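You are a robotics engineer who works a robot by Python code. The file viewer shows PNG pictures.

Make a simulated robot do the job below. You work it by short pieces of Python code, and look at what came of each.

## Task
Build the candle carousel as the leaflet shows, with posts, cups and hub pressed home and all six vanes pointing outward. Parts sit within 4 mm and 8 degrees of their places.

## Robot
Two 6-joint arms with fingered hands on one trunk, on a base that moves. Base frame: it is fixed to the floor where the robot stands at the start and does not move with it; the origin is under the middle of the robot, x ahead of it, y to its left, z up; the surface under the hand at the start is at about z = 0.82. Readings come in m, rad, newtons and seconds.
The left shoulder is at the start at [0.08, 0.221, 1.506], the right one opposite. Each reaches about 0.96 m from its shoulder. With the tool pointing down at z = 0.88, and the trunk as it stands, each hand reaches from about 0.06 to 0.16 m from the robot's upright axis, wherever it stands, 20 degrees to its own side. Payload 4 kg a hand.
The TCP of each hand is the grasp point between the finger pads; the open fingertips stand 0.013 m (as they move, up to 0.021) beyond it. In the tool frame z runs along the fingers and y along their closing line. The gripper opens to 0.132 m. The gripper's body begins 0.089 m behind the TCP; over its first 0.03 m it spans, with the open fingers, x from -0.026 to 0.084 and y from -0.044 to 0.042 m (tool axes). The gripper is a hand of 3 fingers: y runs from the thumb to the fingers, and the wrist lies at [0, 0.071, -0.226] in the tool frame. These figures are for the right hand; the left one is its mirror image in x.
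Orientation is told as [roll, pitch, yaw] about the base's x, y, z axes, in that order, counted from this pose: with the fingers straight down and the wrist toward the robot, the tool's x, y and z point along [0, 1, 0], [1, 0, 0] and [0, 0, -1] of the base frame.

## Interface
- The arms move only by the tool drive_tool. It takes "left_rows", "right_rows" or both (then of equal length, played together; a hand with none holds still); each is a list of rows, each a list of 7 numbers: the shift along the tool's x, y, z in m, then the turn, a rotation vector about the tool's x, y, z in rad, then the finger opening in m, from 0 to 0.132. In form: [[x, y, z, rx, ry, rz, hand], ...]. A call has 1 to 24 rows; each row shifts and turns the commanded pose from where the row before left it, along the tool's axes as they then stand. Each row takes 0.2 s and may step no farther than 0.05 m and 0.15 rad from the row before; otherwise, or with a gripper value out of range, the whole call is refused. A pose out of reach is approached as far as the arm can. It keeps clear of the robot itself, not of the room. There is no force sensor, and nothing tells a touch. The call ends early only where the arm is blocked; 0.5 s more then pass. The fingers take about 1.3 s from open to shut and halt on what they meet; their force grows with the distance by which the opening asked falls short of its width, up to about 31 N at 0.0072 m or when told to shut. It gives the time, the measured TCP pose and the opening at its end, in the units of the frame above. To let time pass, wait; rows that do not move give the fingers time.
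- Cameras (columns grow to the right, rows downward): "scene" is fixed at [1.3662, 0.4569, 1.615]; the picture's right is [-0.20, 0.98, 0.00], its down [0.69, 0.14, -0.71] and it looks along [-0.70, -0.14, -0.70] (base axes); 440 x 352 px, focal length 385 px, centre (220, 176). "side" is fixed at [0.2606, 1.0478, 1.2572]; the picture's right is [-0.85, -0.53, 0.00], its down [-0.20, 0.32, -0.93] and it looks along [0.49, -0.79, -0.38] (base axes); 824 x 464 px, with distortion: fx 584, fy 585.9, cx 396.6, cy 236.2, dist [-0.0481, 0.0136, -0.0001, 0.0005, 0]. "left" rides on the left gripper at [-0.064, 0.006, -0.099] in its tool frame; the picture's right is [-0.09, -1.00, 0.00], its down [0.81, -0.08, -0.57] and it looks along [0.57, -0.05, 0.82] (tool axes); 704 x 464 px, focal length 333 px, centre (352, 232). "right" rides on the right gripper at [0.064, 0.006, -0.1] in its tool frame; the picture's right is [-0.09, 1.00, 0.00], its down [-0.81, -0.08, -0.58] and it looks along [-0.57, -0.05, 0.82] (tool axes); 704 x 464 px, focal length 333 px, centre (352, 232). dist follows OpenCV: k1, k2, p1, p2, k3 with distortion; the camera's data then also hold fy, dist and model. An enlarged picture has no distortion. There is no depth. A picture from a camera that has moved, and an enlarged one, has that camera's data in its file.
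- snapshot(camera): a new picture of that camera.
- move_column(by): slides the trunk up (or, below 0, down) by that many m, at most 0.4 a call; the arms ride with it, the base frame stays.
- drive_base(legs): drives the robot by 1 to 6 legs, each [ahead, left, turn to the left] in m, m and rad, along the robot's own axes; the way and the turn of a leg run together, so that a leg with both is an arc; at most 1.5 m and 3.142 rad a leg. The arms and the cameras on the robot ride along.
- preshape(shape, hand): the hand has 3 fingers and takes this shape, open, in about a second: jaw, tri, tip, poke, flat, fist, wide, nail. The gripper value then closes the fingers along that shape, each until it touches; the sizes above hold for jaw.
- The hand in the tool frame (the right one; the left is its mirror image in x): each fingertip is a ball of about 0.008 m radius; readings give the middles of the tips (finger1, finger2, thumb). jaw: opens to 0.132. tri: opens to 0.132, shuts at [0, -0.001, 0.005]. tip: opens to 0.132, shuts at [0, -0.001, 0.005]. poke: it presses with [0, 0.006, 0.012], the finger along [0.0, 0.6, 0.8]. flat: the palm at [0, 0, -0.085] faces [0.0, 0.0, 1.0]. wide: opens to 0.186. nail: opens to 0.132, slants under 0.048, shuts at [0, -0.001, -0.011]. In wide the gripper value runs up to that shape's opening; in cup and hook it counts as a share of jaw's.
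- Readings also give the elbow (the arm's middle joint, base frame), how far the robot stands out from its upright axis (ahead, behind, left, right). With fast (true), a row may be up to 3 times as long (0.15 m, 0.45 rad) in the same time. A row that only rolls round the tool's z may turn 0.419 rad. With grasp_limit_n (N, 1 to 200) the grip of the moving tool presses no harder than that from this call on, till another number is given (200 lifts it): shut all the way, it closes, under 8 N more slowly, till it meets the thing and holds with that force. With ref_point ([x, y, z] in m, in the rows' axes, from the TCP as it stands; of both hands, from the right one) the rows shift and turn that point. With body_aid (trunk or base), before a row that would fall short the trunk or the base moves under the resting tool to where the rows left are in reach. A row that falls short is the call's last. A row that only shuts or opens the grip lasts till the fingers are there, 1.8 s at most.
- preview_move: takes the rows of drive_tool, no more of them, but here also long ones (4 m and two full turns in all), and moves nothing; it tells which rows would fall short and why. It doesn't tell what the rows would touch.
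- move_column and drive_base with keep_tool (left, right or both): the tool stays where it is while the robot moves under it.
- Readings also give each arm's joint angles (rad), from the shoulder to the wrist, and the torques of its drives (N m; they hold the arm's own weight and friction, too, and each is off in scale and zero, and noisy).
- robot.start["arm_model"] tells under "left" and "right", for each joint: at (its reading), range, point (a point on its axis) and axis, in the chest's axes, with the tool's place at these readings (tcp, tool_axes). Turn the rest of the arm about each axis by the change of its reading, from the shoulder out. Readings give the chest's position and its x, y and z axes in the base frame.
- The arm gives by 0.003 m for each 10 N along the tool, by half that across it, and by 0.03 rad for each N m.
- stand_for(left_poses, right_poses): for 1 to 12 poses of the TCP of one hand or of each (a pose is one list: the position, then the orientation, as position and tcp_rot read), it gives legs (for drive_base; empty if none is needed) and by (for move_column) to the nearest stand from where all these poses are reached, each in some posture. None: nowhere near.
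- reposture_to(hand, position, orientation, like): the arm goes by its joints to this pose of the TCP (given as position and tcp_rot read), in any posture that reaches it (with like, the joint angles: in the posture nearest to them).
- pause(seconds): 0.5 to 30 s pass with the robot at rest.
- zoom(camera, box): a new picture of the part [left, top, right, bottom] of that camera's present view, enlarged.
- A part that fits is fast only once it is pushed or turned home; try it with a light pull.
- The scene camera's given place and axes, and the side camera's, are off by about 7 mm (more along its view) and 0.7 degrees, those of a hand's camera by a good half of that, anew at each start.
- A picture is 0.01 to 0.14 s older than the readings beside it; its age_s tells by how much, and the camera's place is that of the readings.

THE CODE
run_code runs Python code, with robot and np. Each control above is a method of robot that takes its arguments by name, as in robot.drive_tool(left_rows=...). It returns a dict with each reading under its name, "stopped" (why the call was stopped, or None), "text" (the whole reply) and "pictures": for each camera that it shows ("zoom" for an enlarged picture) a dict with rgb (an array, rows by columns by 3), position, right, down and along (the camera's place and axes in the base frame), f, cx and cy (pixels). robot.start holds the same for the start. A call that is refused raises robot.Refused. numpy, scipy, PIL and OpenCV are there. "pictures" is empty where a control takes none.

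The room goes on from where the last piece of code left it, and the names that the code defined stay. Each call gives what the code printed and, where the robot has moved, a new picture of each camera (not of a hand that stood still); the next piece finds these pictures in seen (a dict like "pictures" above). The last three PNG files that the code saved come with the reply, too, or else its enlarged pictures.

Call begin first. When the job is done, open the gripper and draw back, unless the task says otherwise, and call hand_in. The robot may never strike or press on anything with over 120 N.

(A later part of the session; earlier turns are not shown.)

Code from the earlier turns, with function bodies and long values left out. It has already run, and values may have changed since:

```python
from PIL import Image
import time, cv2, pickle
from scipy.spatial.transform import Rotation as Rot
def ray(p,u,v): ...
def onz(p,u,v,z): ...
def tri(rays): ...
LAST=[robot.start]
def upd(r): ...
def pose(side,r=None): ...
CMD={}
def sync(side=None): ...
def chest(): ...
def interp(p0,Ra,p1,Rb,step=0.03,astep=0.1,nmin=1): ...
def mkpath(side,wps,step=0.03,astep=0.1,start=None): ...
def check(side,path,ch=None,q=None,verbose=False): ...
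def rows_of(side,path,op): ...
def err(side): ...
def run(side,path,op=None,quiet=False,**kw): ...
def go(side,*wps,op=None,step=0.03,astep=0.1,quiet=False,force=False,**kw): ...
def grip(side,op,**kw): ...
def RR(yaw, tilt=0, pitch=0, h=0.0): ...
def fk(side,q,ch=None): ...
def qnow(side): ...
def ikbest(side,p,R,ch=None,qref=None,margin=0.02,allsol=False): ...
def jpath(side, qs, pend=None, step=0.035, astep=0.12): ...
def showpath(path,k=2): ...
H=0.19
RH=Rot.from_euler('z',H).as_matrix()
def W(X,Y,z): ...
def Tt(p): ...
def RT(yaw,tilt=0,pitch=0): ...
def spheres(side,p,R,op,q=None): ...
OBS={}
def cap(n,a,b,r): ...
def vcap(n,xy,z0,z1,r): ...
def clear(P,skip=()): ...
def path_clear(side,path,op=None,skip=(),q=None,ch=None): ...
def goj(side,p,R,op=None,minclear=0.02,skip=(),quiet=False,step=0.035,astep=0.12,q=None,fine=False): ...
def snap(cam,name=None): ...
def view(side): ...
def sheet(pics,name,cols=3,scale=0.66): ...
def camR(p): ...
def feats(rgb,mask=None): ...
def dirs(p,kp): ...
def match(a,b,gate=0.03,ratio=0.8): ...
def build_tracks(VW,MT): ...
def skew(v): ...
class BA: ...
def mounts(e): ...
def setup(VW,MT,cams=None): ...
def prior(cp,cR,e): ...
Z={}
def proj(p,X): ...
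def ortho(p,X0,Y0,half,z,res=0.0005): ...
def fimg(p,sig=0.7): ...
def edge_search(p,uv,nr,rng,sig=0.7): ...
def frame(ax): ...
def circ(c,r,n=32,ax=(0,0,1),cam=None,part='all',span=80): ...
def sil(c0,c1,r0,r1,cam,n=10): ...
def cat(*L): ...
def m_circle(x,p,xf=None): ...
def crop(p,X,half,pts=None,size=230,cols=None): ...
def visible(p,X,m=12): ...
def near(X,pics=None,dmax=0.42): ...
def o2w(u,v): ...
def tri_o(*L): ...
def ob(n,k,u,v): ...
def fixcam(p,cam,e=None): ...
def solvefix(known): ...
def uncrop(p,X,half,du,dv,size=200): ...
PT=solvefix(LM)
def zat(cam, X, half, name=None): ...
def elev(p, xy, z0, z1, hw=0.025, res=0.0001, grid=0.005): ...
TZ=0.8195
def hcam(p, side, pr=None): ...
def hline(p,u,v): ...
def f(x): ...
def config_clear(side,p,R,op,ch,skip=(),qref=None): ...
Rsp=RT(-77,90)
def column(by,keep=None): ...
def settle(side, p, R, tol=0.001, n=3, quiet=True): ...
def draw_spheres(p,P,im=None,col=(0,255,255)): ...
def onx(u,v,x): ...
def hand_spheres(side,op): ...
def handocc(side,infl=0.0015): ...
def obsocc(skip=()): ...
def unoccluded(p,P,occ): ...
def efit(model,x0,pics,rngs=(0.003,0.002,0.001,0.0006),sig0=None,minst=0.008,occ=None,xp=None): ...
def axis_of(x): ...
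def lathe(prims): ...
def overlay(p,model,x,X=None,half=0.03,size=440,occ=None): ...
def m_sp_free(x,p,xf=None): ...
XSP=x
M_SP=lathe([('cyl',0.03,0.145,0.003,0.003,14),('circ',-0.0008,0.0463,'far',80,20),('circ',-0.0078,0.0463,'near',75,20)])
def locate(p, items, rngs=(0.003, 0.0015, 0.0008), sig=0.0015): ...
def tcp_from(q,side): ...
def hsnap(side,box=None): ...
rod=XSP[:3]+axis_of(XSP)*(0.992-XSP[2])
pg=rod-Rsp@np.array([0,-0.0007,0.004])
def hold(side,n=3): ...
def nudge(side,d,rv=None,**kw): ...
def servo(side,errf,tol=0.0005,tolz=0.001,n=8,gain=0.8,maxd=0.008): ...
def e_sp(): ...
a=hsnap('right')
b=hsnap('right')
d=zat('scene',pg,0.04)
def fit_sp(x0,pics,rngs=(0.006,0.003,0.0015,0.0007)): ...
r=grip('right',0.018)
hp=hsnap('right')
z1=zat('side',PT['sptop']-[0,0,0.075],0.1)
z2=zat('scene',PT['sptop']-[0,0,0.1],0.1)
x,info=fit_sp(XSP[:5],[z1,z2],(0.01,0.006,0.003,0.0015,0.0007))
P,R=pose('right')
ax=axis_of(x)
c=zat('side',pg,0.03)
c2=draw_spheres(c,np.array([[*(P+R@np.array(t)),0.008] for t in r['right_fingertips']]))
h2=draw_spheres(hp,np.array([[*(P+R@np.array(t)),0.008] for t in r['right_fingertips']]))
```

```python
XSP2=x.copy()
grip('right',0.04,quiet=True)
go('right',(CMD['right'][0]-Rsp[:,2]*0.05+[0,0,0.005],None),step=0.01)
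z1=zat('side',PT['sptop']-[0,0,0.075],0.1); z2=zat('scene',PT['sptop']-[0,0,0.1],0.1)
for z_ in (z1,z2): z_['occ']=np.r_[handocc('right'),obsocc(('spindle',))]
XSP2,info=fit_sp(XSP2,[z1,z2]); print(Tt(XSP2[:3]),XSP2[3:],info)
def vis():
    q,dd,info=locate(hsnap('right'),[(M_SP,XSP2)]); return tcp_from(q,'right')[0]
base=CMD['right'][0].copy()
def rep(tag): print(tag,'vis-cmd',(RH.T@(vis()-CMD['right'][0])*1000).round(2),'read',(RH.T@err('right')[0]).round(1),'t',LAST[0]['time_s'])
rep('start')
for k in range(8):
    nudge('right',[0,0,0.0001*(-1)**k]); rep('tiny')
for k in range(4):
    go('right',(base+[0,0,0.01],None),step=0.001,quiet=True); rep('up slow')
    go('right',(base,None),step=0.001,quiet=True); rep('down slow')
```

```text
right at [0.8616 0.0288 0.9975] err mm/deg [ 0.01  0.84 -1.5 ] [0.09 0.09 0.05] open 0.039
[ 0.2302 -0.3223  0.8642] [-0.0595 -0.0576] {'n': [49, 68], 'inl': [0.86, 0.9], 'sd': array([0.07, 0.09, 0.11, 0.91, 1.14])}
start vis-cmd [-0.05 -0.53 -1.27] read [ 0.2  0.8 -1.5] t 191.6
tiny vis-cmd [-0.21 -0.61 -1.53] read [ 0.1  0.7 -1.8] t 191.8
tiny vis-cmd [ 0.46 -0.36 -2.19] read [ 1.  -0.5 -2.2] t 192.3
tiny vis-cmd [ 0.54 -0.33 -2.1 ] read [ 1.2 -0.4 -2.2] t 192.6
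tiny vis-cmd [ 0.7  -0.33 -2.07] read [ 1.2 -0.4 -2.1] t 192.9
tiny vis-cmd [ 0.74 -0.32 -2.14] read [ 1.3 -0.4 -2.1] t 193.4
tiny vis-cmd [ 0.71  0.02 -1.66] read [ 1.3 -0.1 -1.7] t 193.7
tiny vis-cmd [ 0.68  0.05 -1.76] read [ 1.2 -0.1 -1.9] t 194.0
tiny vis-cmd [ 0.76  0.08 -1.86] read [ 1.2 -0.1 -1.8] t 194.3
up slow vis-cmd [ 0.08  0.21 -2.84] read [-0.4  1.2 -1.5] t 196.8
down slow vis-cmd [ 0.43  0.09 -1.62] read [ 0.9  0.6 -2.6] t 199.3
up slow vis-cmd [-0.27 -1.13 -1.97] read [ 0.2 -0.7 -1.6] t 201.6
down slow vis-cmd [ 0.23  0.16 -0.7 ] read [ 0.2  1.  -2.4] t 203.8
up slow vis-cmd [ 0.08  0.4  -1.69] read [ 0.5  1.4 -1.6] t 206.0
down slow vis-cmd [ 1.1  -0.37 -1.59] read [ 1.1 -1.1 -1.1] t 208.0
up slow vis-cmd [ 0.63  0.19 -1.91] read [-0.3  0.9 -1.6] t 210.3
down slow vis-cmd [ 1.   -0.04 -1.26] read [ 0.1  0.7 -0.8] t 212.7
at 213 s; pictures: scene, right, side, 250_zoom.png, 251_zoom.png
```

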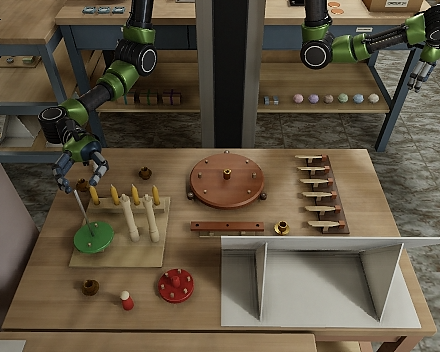

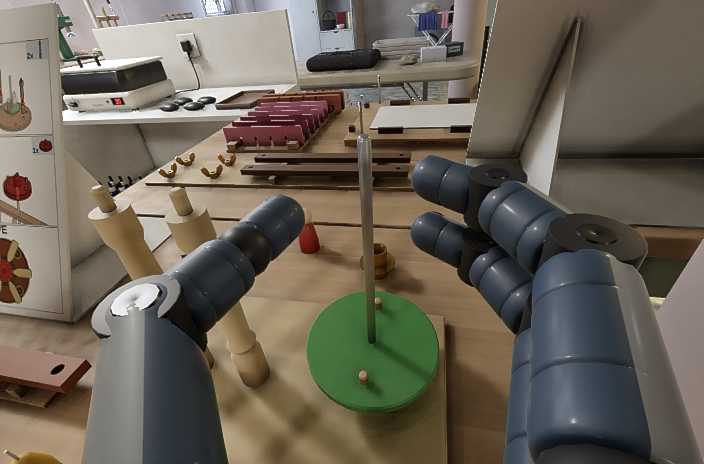

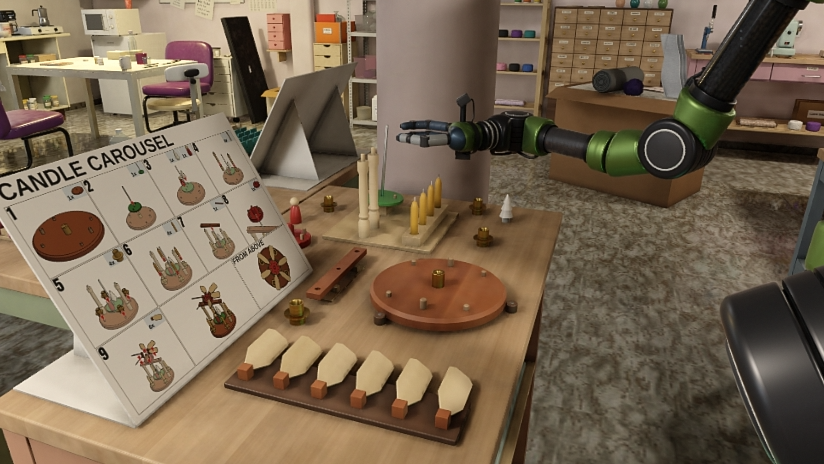

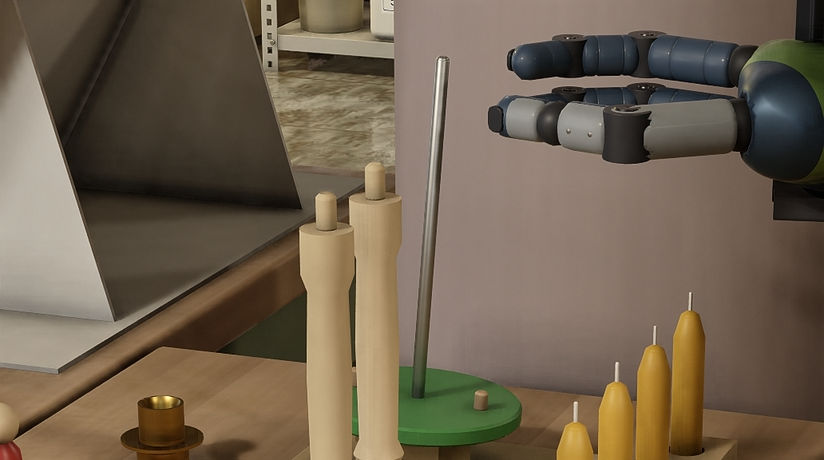

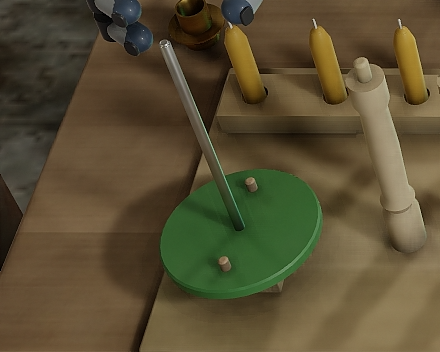

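```python
def slow(side,p,R=None,n=3,step=0.001,**kw):
    p0,R0_=CMD[side]; R=R0_ if R is None else R
    path=interp(p0,R0_,np.array(p,float),R,step,0.01,n)
    return run(side,path,quiet=True,**kw)
def servo(side,errf,tol=0.0005,tolz=0.001,n=10,maxd=0.012,verbose=True):
    hist=[]
    for k in range(n):
        e=errf()
        if verbose: print('  servo',k,(RH.T@e*1000).round(2))
        if np.linalg.norm(e[:2])<tol and abs(e[2])<tolz: return True
        if np.linalg.norm(e)>maxd: raise RuntimeError('servo error too large')
        hist.append(CMD[side][0]-e)     # command that would have been right
        w=np.array([0.6**(len(hist)-1-i) for i in range(len(hist))]); w[0]*=0.5 if len(hist)>1 else 1
        tgt=(np.array(hist)*w[:,None]).sum(0)/w.sum()
        if k==n-1: break
        slow(side,tgt,n=4,step=0.0007)
    return False
def align(R,col,ax):
    v=R[:,col]*np.sign(R[:,col]@ax); c=np.cross(v,ax); s=np.linalg.norm(c)
    return Rot.from_rotvec(c/s*np.arcsin(s)).as_matrix()@R if s>1e-9 else R
ax=axis_of(XSP2); Rg=align(Rsp,0,ax)
rod=XSP2[:3]+ax*0.127; pg=rod-Rg@np.array([0,-0.0005,0.0048])
go('right',(pg-Rg[:,2]*0.012+[0,0,0.0017],Rg),step=0.005); slow('right',pg+[0,0,0.0017])
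def rod_in_tool():
    hp=hsnap('right'); q,dd,info=locate(hp,[(M_SP,XSP2)]); return tcp_from(q,'right')[0]-pg
ok=servo('right',rod_in_tool,tol=0.0005,tolz=0.002); print(ok)
r=grip('right',0.012); P,R=pose('right')
print('rod in tool by reading',R.T@(rod-P),r['right_fingertips'],rod_in_tool())
c=zat('side',pg,0.03); d=zat('scene',pg,0.03); sheet([c,d,hsnap('right',[270,130,450,280])],'a.png',cols=3,scale=1)
```

```text
right at [0.8871 0.033  0.9894] err mm/deg [ 1.87 -0.49 -1.75] [-0.33 -0.18 -0.01] open 0.039
  servo 0 [ 0.33 -0.23 -0.82]
True
right at [0.8967 0.0383 0.9907] err mm/deg [ 0.52 -0.02 -1.38] [-0.28 -0.29 -0.02] open 0.0106
rod in tool by reading [-0.0003 -0.0007  0.0043] [[0.0119, 0.0137, 0.0045], [-0.0119, 0.0137, 0.007], [0.0003, -0.0144, 0.0041]] [ 0.001   0.0027 -0.0008]
at 219 s; pictures: scene, right, side
```

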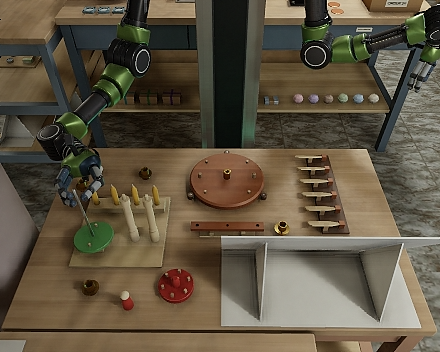

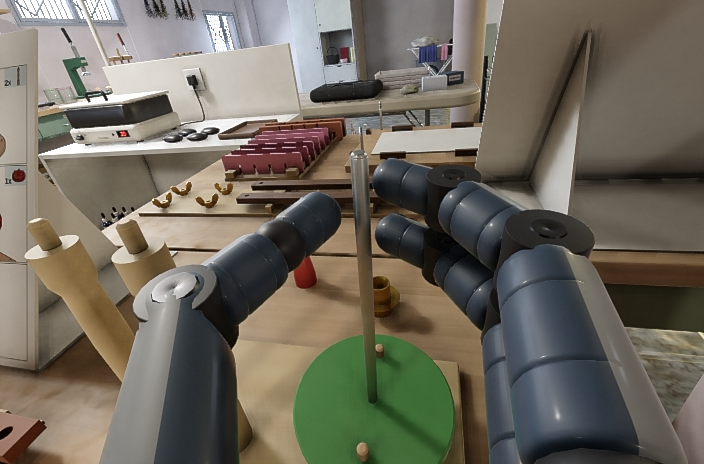

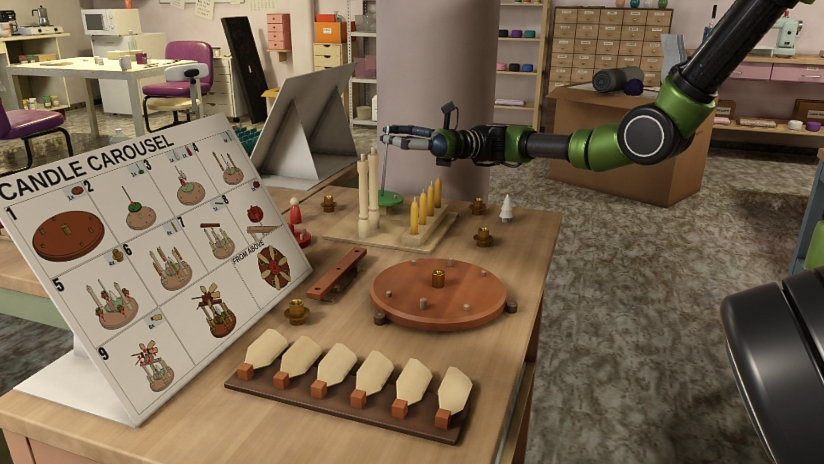

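View /workdir/runs/start0/a.png

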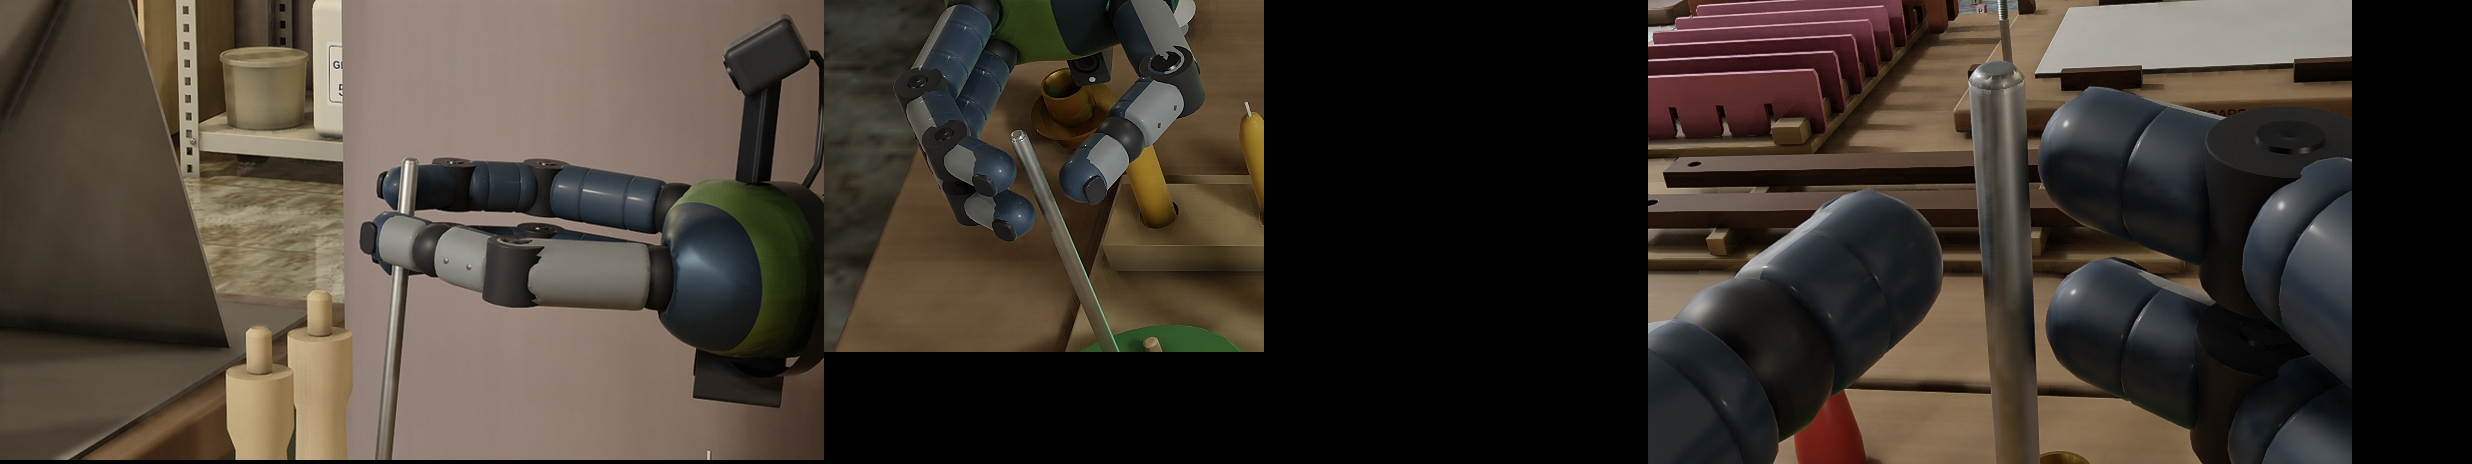

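```python
def fixed_pair(X,half,side,skip=()):
    zs=[zat('side',X,half),zat('scene',X,half)]
    for z_ in zs: z_['occ']=np.r_[handocc(side),obsocc(skip)]
    return zs
zs=fixed_pair(PT['sptop']-[0,0,0.085],0.1,'right',('spindle',))
x,info=fit_sp(XSP2,zs,(0.003,0.0015,0.0007)); print(Tt(x[:3]),x[3:],info)
hp=hsnap('right'); q,dd,info=locate(hp,[(M_SP,x)],rngs=(0.0015,0.0008)); print(dd,info)
P,R=tcp_from(q,'right'); print('rod in tool',R.T@(x[:3]+axis_of(x)*0.127-P))
sheet([overlay(q,M_SP,x,x[:3]+[0,0,0.07],0.08,600),overlay(q,M_SP,x,P,0.025,600)],'b.png',cols=2,scale=1)
```

```text
[ 0.23   -0.3226  0.8641] [-0.0646 -0.0774] {'n': [45, 64], 'inl': [0.84, 0.94], 'sd': array([0.07, 0.09, 0.11, 0.94, 1.2 ])}
[ 0.0007  0.0002 -0.0016  0.0027  0.0001  0.    ] {'n': [48], 'inl': [0.83], 'sd': array([0.42, 0.25, 0.5 , 1.12, 0.71, 0.7 ])}
rod in tool [0.0011 0.0016 0.0018]
at 219 s; pictures: b.png
```

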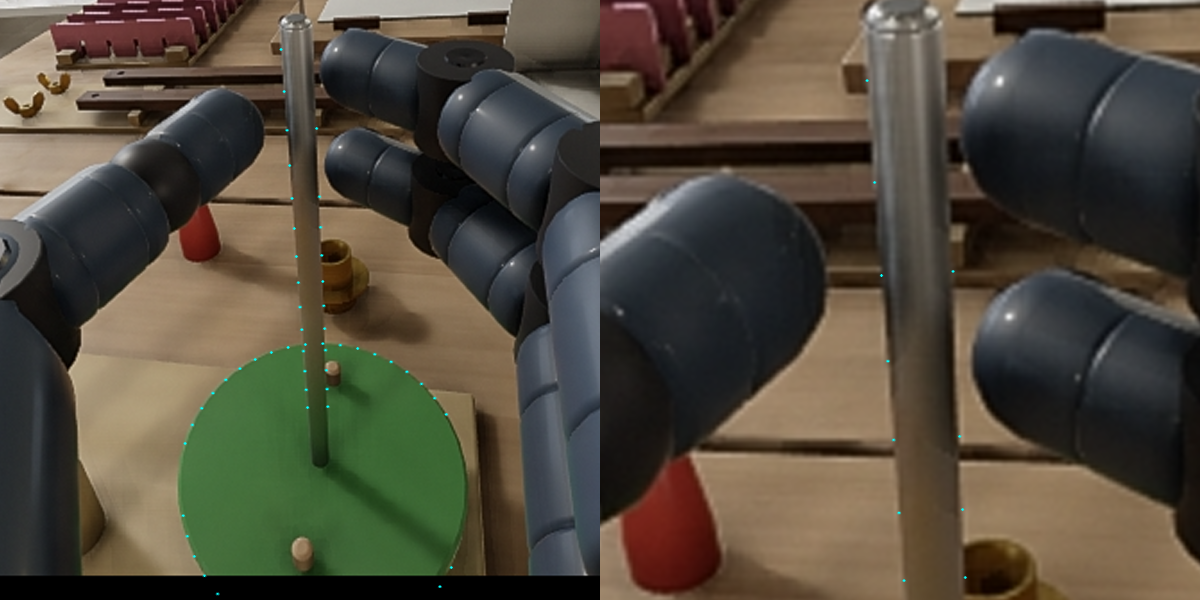

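```python
XSP2=x.copy(); ax=axis_of(XSP2); Rg=align(Rsp,0,ax)
rod=XSP2[:3]+ax*0.127; pg=rod-Rg@np.array([0,-0.0003,0.005])
grip('right',0.022,quiet=True)
slow('right',pg+(CMD['right'][0]-P),Rg,n=6)
def rod_err():
    hp=hsnap('right'); q,dd,info=locate(hp,[(M_SP,XSP2)],rngs=(0.002,0.0012,0.0007)); return tcp_from(q,'right')[0]-pg
ok=servo('right',rod_err,tol=0.0006,tolz=0.002); print(ok)
P,R=pose('right'); print('rod in tool by reading',R.T@(rod-P))
if ok:
    r=grip('right',0.0,grasp_limit_n=6); hold('right',5); r=LAST[0]; print(r['right_opening'],r['right_fingertips'])
c=zat('side',pg,0.03); d=zat('scene',pg,0.03); sheet([c,d,hsnap('right',[270,130,450,280])],'a.png',cols=2,scale=1)
```

```text
servo 0 [-0.39 -0.24  0.  ]
True
rod in tool by reading [-0.0022 -0.0006  0.0042]
right at [0.8958 0.0355 0.9922] err mm/deg [ 1.84  0.24 -0.63] [-0.28 -0.13 -0.18] open 0.0
0.0008 [[0.0116, 0.0089, 0.0048], [-0.0112, 0.0094, 0.0066], [-0.0002, -0.0102, 0.0035]]
at 223 s; pictures: scene, right, side, a.png
```

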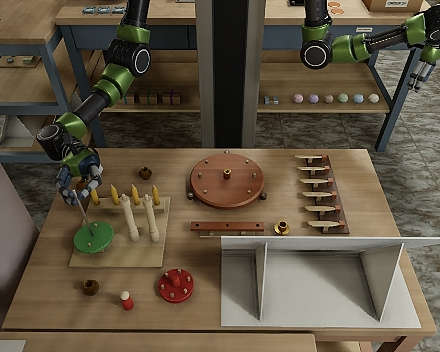

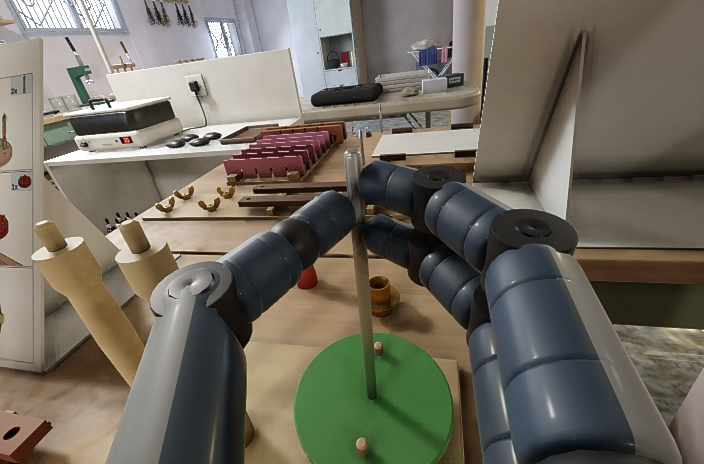

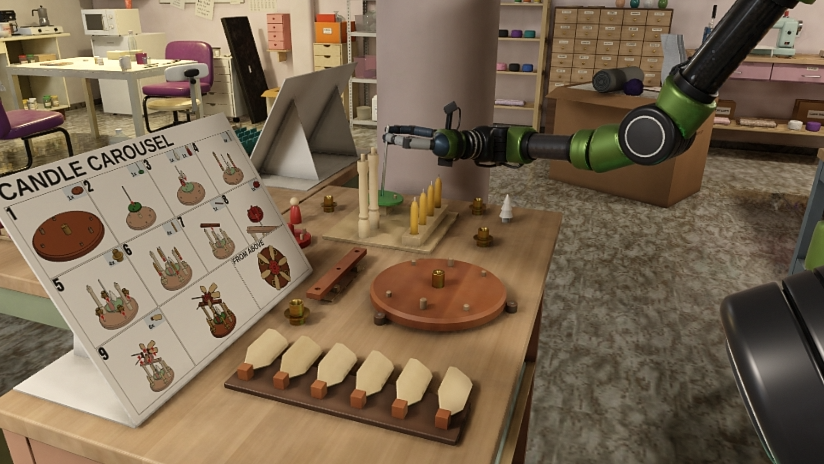

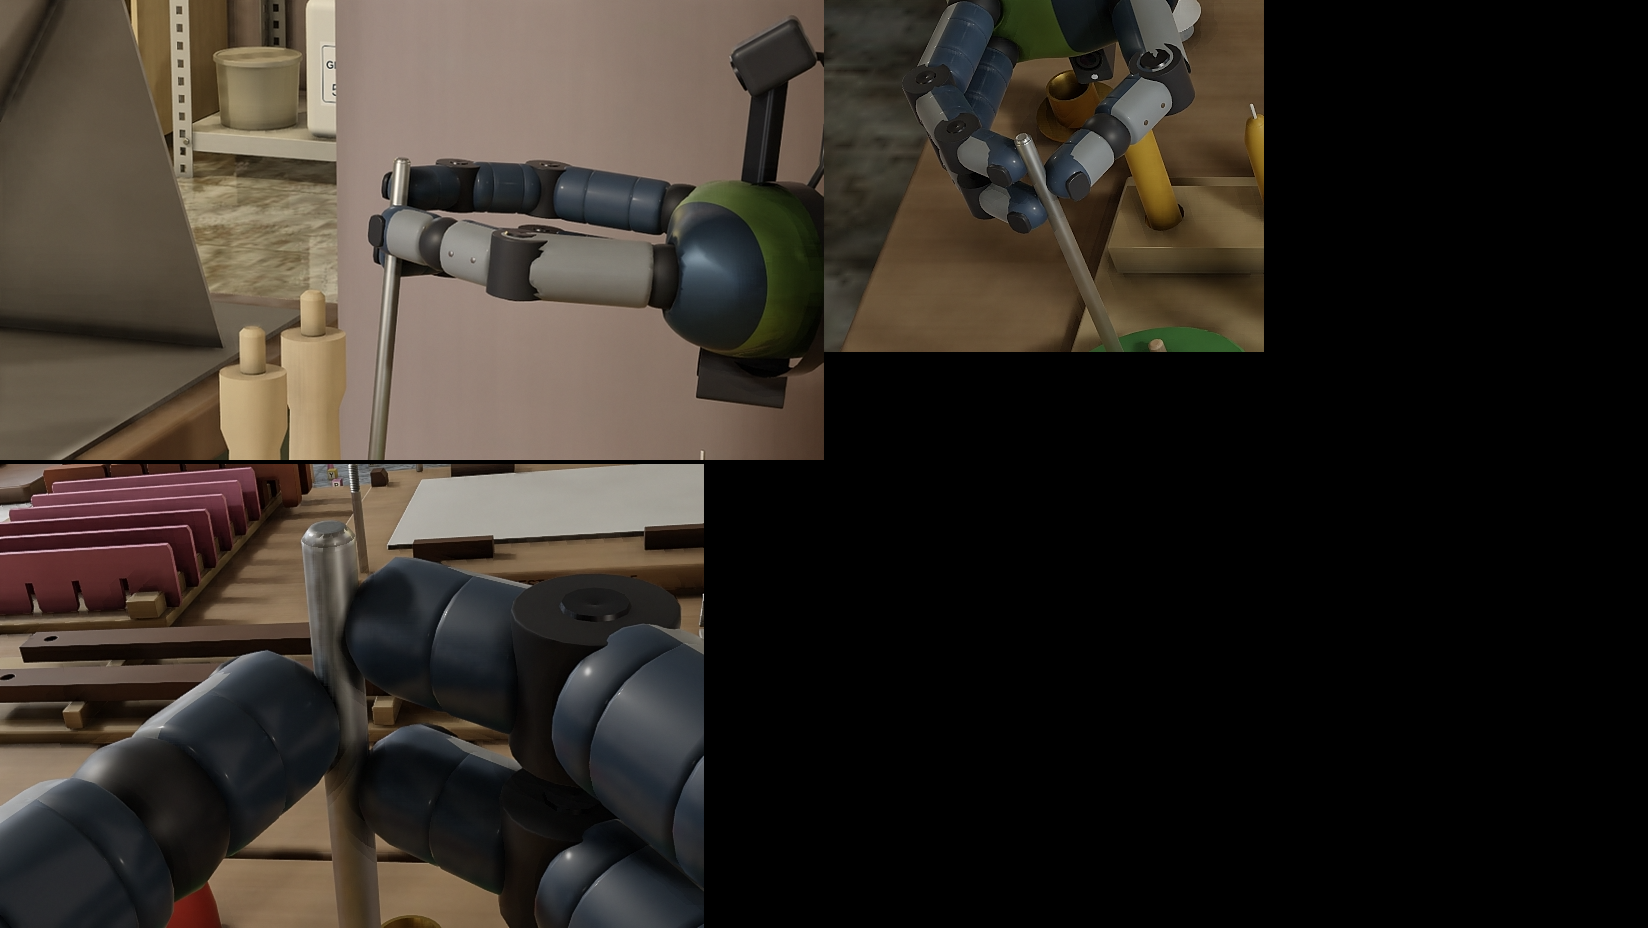

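```python
def meas_sp(x0,rngs=(0.004,0.002,0.001,0.0006),X=None):
    zs=fixed_pair(x0[:3]+[0,0,0.055] if X is None else X,0.1,'right',('spindle',))
    x,info=fit_sp(x0,zs,rngs); print('spindle',Tt(x[:3]),x[3:],info); return x,zs
def to_tool(side,x):
    P,R=pose(side); return R.T@(x[:3]-P),R.T@axis_of(x)
def from_tool(side,g,pr=None):
    P,R=pr or pose(side); a=R@g[1]; return np.r_[P+R@g[0],a[:2]/a[2]]
def rot_to(a,b):
    c=np.cross(a,b); s=np.linalg.norm(c); return np.eye(3) if s<1e-9 else Rot.from_rotvec(c/s*np.arctan2(s,a@b)).as_matrix()
x,zs=meas_sp(XSP2); G=to_tool('right',x); print(G)
piv=x[:3]-axis_of(x)*0.025; Q=rot_to(axis_of(x),np.array([0,0,1.]))
slow('right',piv+Q@(CMD['right'][0]-piv)+[0,0,0.002],Q@CMD['right'][1],n=8)
x,zs=meas_sp(from_tool('right',G)); G=to_tool('right',x); print(G)
slow('right',CMD['right'][0]+[0,0,0.015],step=0.002)
x,zs=meas_sp(from_tool('right',G)); G=to_tool('right',x); print(G,LAST[0]['right_fingertips'])
sheet([overlay(z_,M_SP,x,x[:3]+[0,0,0.05],0.095,600) for z_ in zs],'a.png',cols=2,scale=1)
```

```text
spindle [ 0.2302 -0.3227  0.864 ] [-0.0609 -0.0764] {'n': [39, 58], 'inl': [0.85, 0.91], 'sd': array([0.07, 0.09, 0.12, 1.08, 1.42])}
(array([-0.1293, -0.0012,  0.0044]), array([1.    , 0.0062, 0.0039]))
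spindle [ 0.2317 -0.3203  0.8669] [ 0.0161 -0.0105] {'n': [29, 58], 'inl': [0.9, 0.91], 'sd': array([0.09, 0.08, 0.08, 1.25, 1.1 ])}
(array([-0.1276, -0.0036,  0.0055]), array([0.9997, 0.0161, 0.0168]))
spindle [ 0.2312 -0.3204  0.8803] [ 0.0096 -0.001 ] {'n': [31, 58], 'inl': [0.97, 0.91], 'sd': array([0.09, 0.08, 0.08, 1.44, 1.23])}
(array([-0.1287, -0.0004,  0.0062]), array([0.9999, 0.0048, 0.0126])) [[0.0116, 0.0089, 0.0048], [-0.0112, 0.0094, 0.0066], [-0.0003, -0.0095, 0.0038]]
at 229 s; pictures: scene, right, side, a.png
```

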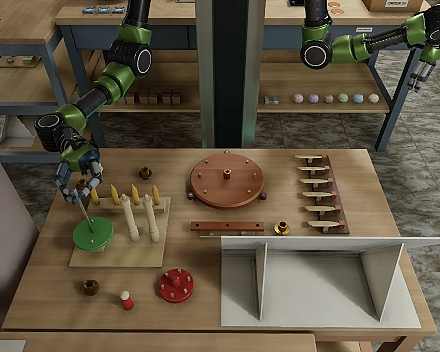

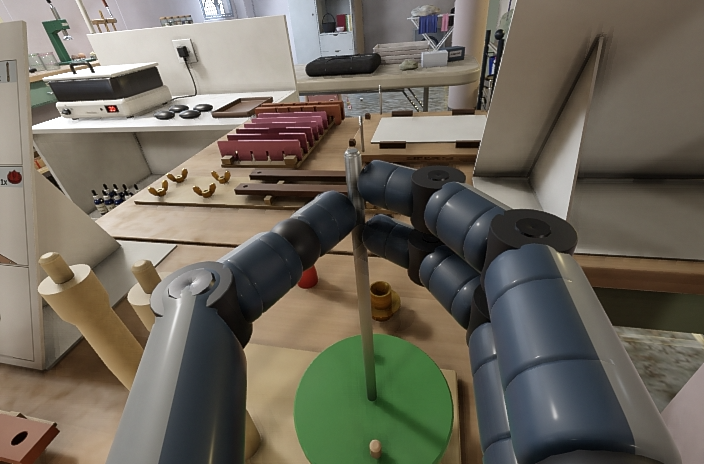

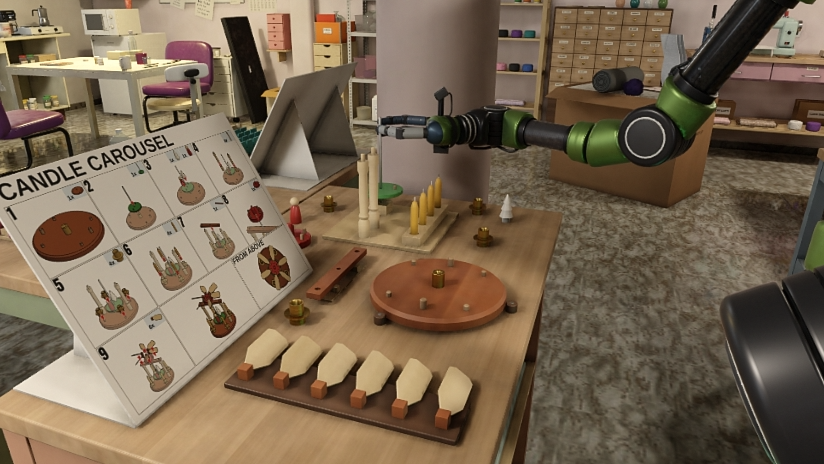

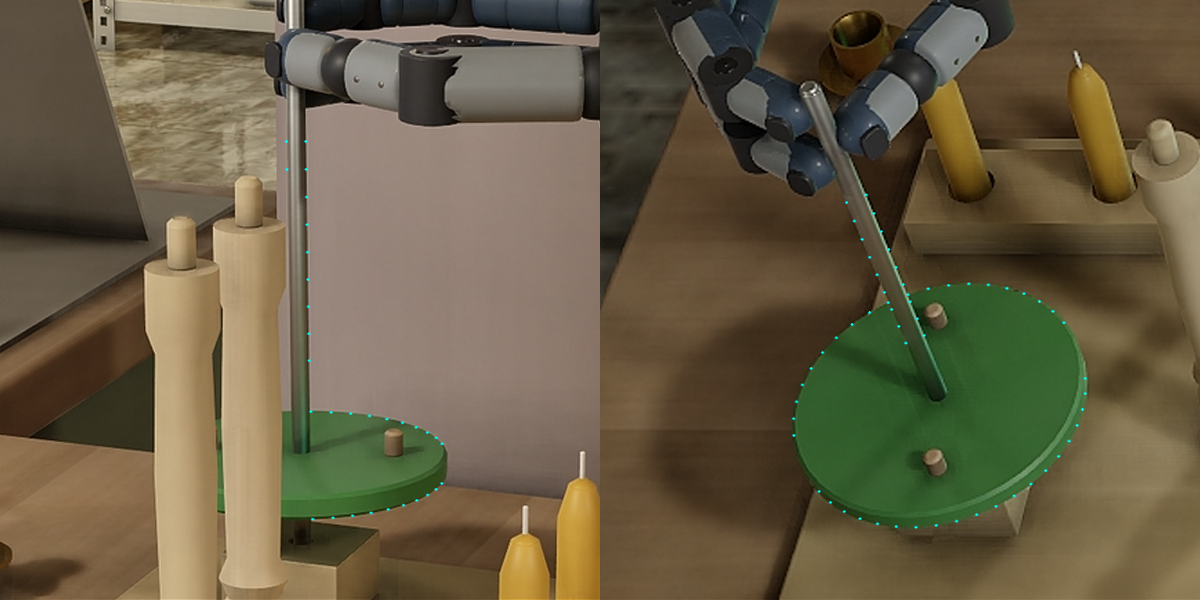

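```python
slow('right',CMD['right'][0]+[0,0,0.02],step=0.002)
go('right',(CMD['right'][0]+[0,0,0.07],None),step=0.007)
x,zs=meas_sp(from_tool('right',G)); G=to_tool('right',x); print(G,LAST[0]['right_fingertips'])
for k in list(OBS):
    if k.startswith('spindle'): del OBS[k]
OBS['holder']=(np.r_[PT['sptop'][:2],0.83],np.r_[PT['sptop'][:2],0.84],0.02)
zb=[zat('side',PT['bush']-[0,0,0.015],0.055),zat('scene',PT['bush']-[0,0,0.02],0.085)]
BZ=0.8415
def m_vert(prims):
    m=lathe(prims); return lambda x,p,xf=None:m(np.r_[x[:3],0,0],p)
M_BUSH=m_vert([('cyl',0.003,0.022,0.01,0.01,8),('circ',0.0237,0.0098,'far',75,12),('circ',0,0.01,'near',70,10)])
M_PP=m_vert([('cyl',0.002,0.0135,0.005,0.005,8),('circ',0,0.005,'near',60,6)])
M_CP=m_vert([('cyl',0.001,0.0062,0.004,0.004,6),('circ',0,0.004,'near',60,6)])
PEG={};PEGH={}
for n,m in (('bush',M_BUSH),('pL',M_PP),('pR',M_PP),('cFL',M_CP),('cFR',M_CP),('cNL',M_CP),('cNR',M_CP)):
    xx,info=efit(m,np.r_[PT[n][:2],BZ],zb,(0.001,0.0006,0.0004),sig0=[0.002,0.002,0.0003]); PEG[n]=xx
    xh,ih=efit(m,np.r_[PT[n][:2],BZ],[p for p in near(xx) if abs((p['position']-xx)[2])/np.linalg.norm(p['position']-xx)<0.93][:12],(0.001,0.0006,0.0004),sig0=[0.002,0.002,0.0003]); PEGH[n]=xh
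    print(n,Tt(xx),info['inl'],'hand',Tt(xh),np.mean(ih['inl']).round(2))
sheet([overlay(z_,M_SP,x,x[:3]+[0,0,0.03],0.07,600) for z_ in zs],'a.png',cols=2,scale=1)
Image.fromarray(elev(zs[0],x,x[2]-0.05,x[2]+0.02,0.05)).save('b.png')
```

```text
right at [0.9035 0.0458 1.1   ] err mm/deg [ 0.16 -1.22 -1.12] [ 0.04 -0.01 -0.18] open 0.0
spindle [ 0.2353 -0.3205  0.9756] [ 0.0092 -0.0124] {'n': [20, 26], 'inl': [0.75, 0.65], 'sd': array([0.12, 0.21, 0.16, 1.91, 3.59])}
(array([-0.1244, -0.0008,  0.0098]), array([0.9999, 0.015 , 0.0076])) [[0.0121, 0.0062, 0.0039], [-0.0121, 0.0036, 0.0041], [-0.0001, -0.0048, 0.001]]
bush [ 0.0062 -0.0044  0.8414] [0.59, 0.76] hand [ 0.0064 -0.0049  0.8412] 0.64
pL [0.0051 0.0717 0.8423] [0.95, 0.82] hand [0.0052 0.0712 0.8435] 0.78
pR [ 0.0076 -0.0805  0.8422] [1.0, 0.95] hand [ 0.0078 -0.0808  0.8429] 0.79
cFL [0.0649 0.056  0.8424] [0.94, 0.78] hand [0.0648 0.0558 0.843 ] 0.75
cFR [ 0.0668 -0.063   0.8422] [0.94, 0.94] hand [ 0.067  -0.0631  0.8432] 0.8
cNL [-0.0541  0.0541  0.8421] [0.94, 0.67] hand [-0.0539  0.0541  0.8426] 0.71
cNR [-0.0522 -0.0648  0.8422] [0.89, 0.94] hand [-0.0518 -0.0647  0.8426] 0.65
at 234 s; pictures: scene, right, side, a.png, b.png
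```

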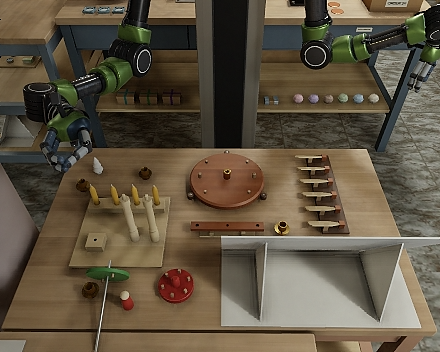

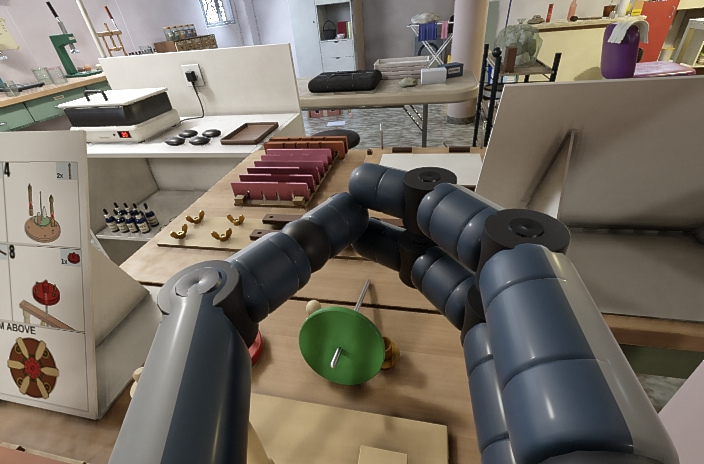

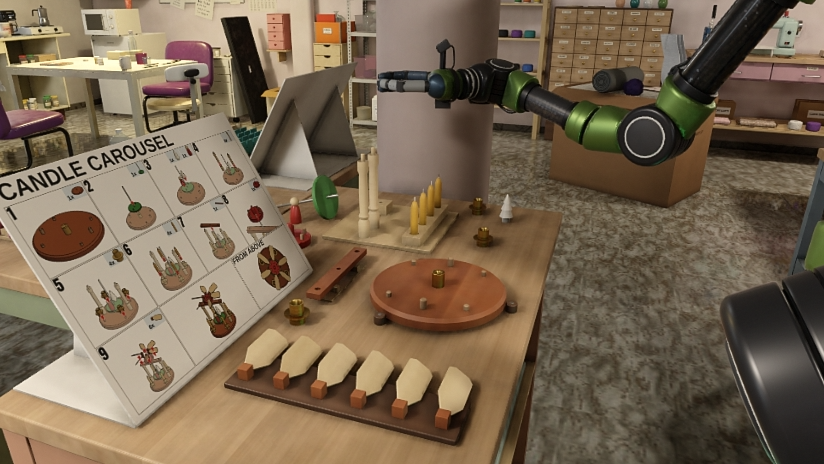

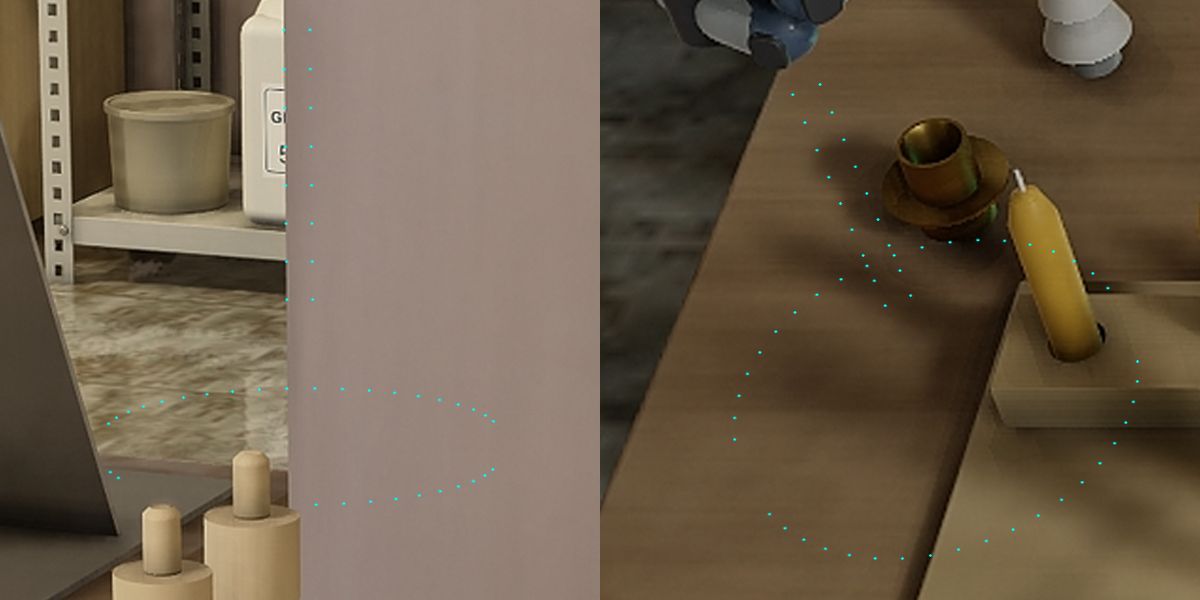

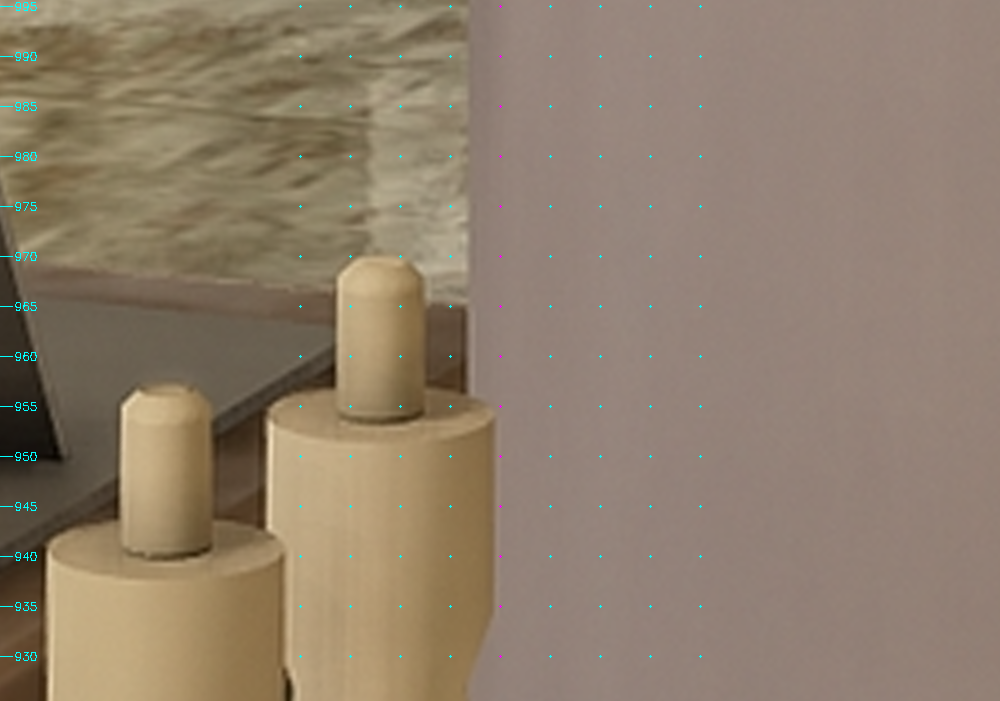

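```python
upd(robot.pause(seconds=2))
a=zat('side',W(0.36,-0.27,0.86),0.07); b=zat('scene',W(0.37,-0.26,0.85),0.11); c=hsnap('right',[260,260,440,400])
P=np.array([PT[k] for k in ('cupD','head')])
def mark(p,P,s=1):
    im=cv2.resize(p['rgb'],None,fx=s,fy=s,interpolation=cv2.INTER_CUBIC)
    for u in proj(p,P)*s-0.5:
        if np.abs(u).max()<1e4: cv2.circle(im,(int(u[0]*16),int(u[1]*16)),24,(0,255,255),-1,cv2.LINE_AA,4)
    return im
sheet([mark(a,P),mark(b,P,2),mark(c,P)],'a.png',cols=2,scale=1)
Z['fa'],Z['fb'],Z['fc']=a,b,c
```

```text
at 236 s; pictures: scene, side, a.png
```

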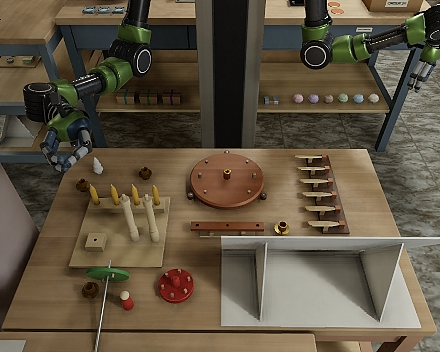

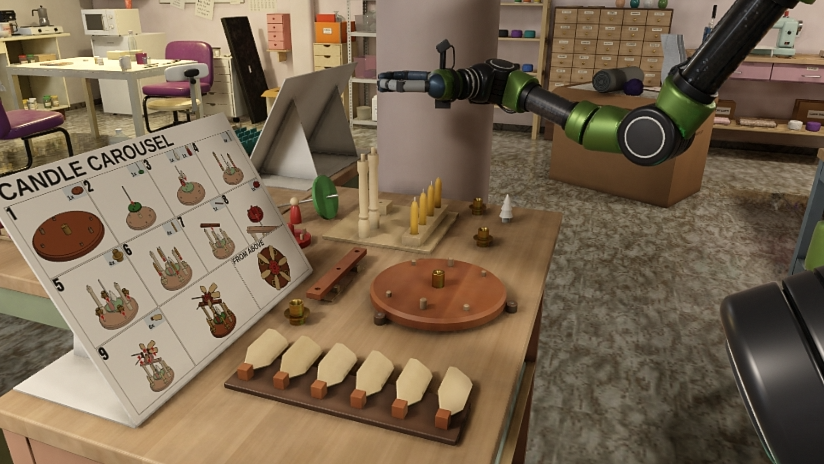

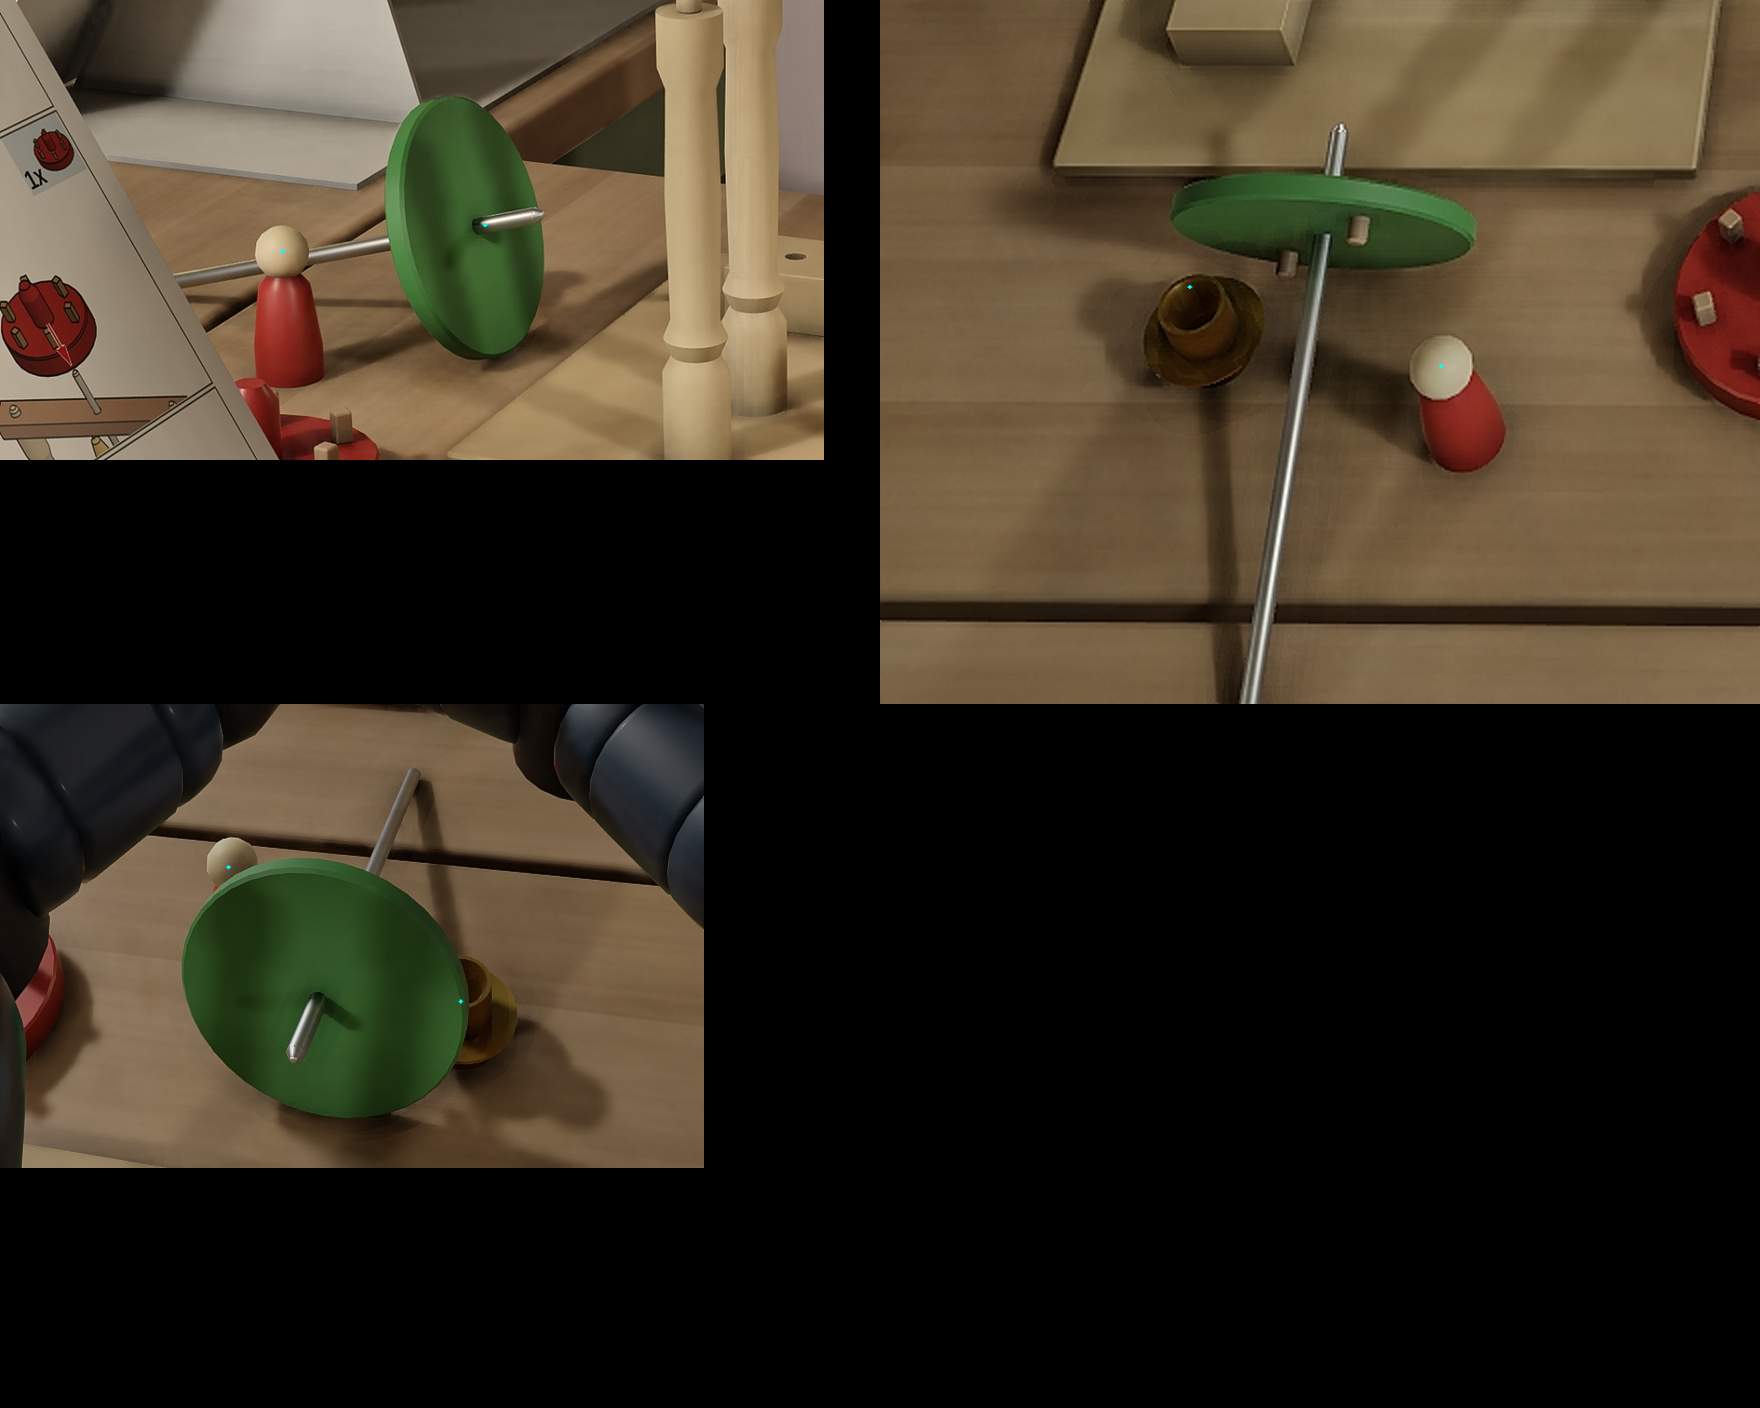

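```python
tip,e=tri([ray(a,544,214),ray(b,460/2,125/2),ray(c,294,354)]); print('stub tip',Tt(tip),e)
end=onz(c,415,68,TZ+0.003); print('rod end',Tt(end),np.linalg.norm(end-tip))
def m_spg(x,p,xf=None):
    o=x[:3]; a=np.array([np.cos(x[3])*np.cos(x[4]),np.sin(x[3])*np.cos(x[4]),np.sin(x[4])]); s=np.sign((p['position']-o)@a)
    hf,hn=(-0.0008,-0.0078) if s>0 else (-0.0078,-0.0008)
    return cat(sil(o+a*0.035,o+a*0.13,0.003,0.003,p,14),circ(o+a*hf,0.0463,20,a,p,'far',80),circ(o+a*hn,0.0463,20,a,p,'near',75))
def ax_g(x): return np.array([np.cos(x[3])*np.cos(x[4]),np.sin(x[3])*np.cos(x[4]),np.sin(x[4])])
d=(end-tip)/np.linalg.norm(end-tip)
for z_ in (a,b): z_['occ']=np.r_[handocc('right'),obsocc(('cupD','holder'))]
XL,info=efit(m_spg,np.r_[tip+d*0.036,np.arctan2(d[1],d[0]),np.arcsin(d[2])],[a,b],(0.004,0.002,0.001,0.0006),sig0=[0.01]*3+[0.1]*2)
print(Tt(XL[:3]),np.degrees(XL[3:]-[H,0]),info,'stub tip h',(tip-XL[:3])@ax_g(XL))
sheet([overlay(z_,m_spg,XL,XL[:3]+d*0.03,0.08,500) for z_ in (a,b,c)],'a.png',scale=1)
grip('right',0.03,quiet=True,grasp_limit_n=200)
go('right',(CMD['right'][0]-Rsp[:,2]*0.12+[0,0,0.03],None))
print(ikbest('right',W(0.0,-0.1,1.0),RT(-160)),ikbest('right',W(0.05,-0.1,0.98),RT(-160)),qnow('right'))
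```

```text
stub tip [ 0.3046 -0.2636  0.8754] [np.float64(0.0009687463300298418), np.float64(0.0005863140018791106), np.float64(0.0012658049934527453)]
rod end [ 0.4864 -0.2639  0.8225] 0.1892897387446474
[ 0.3386 -0.263   0.8648] [ -0.0278 -16.1838] {'n': [52, 60], 'inl': [0.85, 0.78], 'sd': array([0.05, 0.07, 0.06, 0.96, 0.85])} stub tip h -0.03555491688942628
right at [ 0.7923 -0.0017  1.1292] err mm/deg [-1.31 -0.12 -1.92] [ 0.14  0.03 -0.18] open 0.0304
None None [ 0.606  0.182  0.     1.827  1.557 -1.532  0.436]
at 239 s; pictures: scene, right, side, a.png
```

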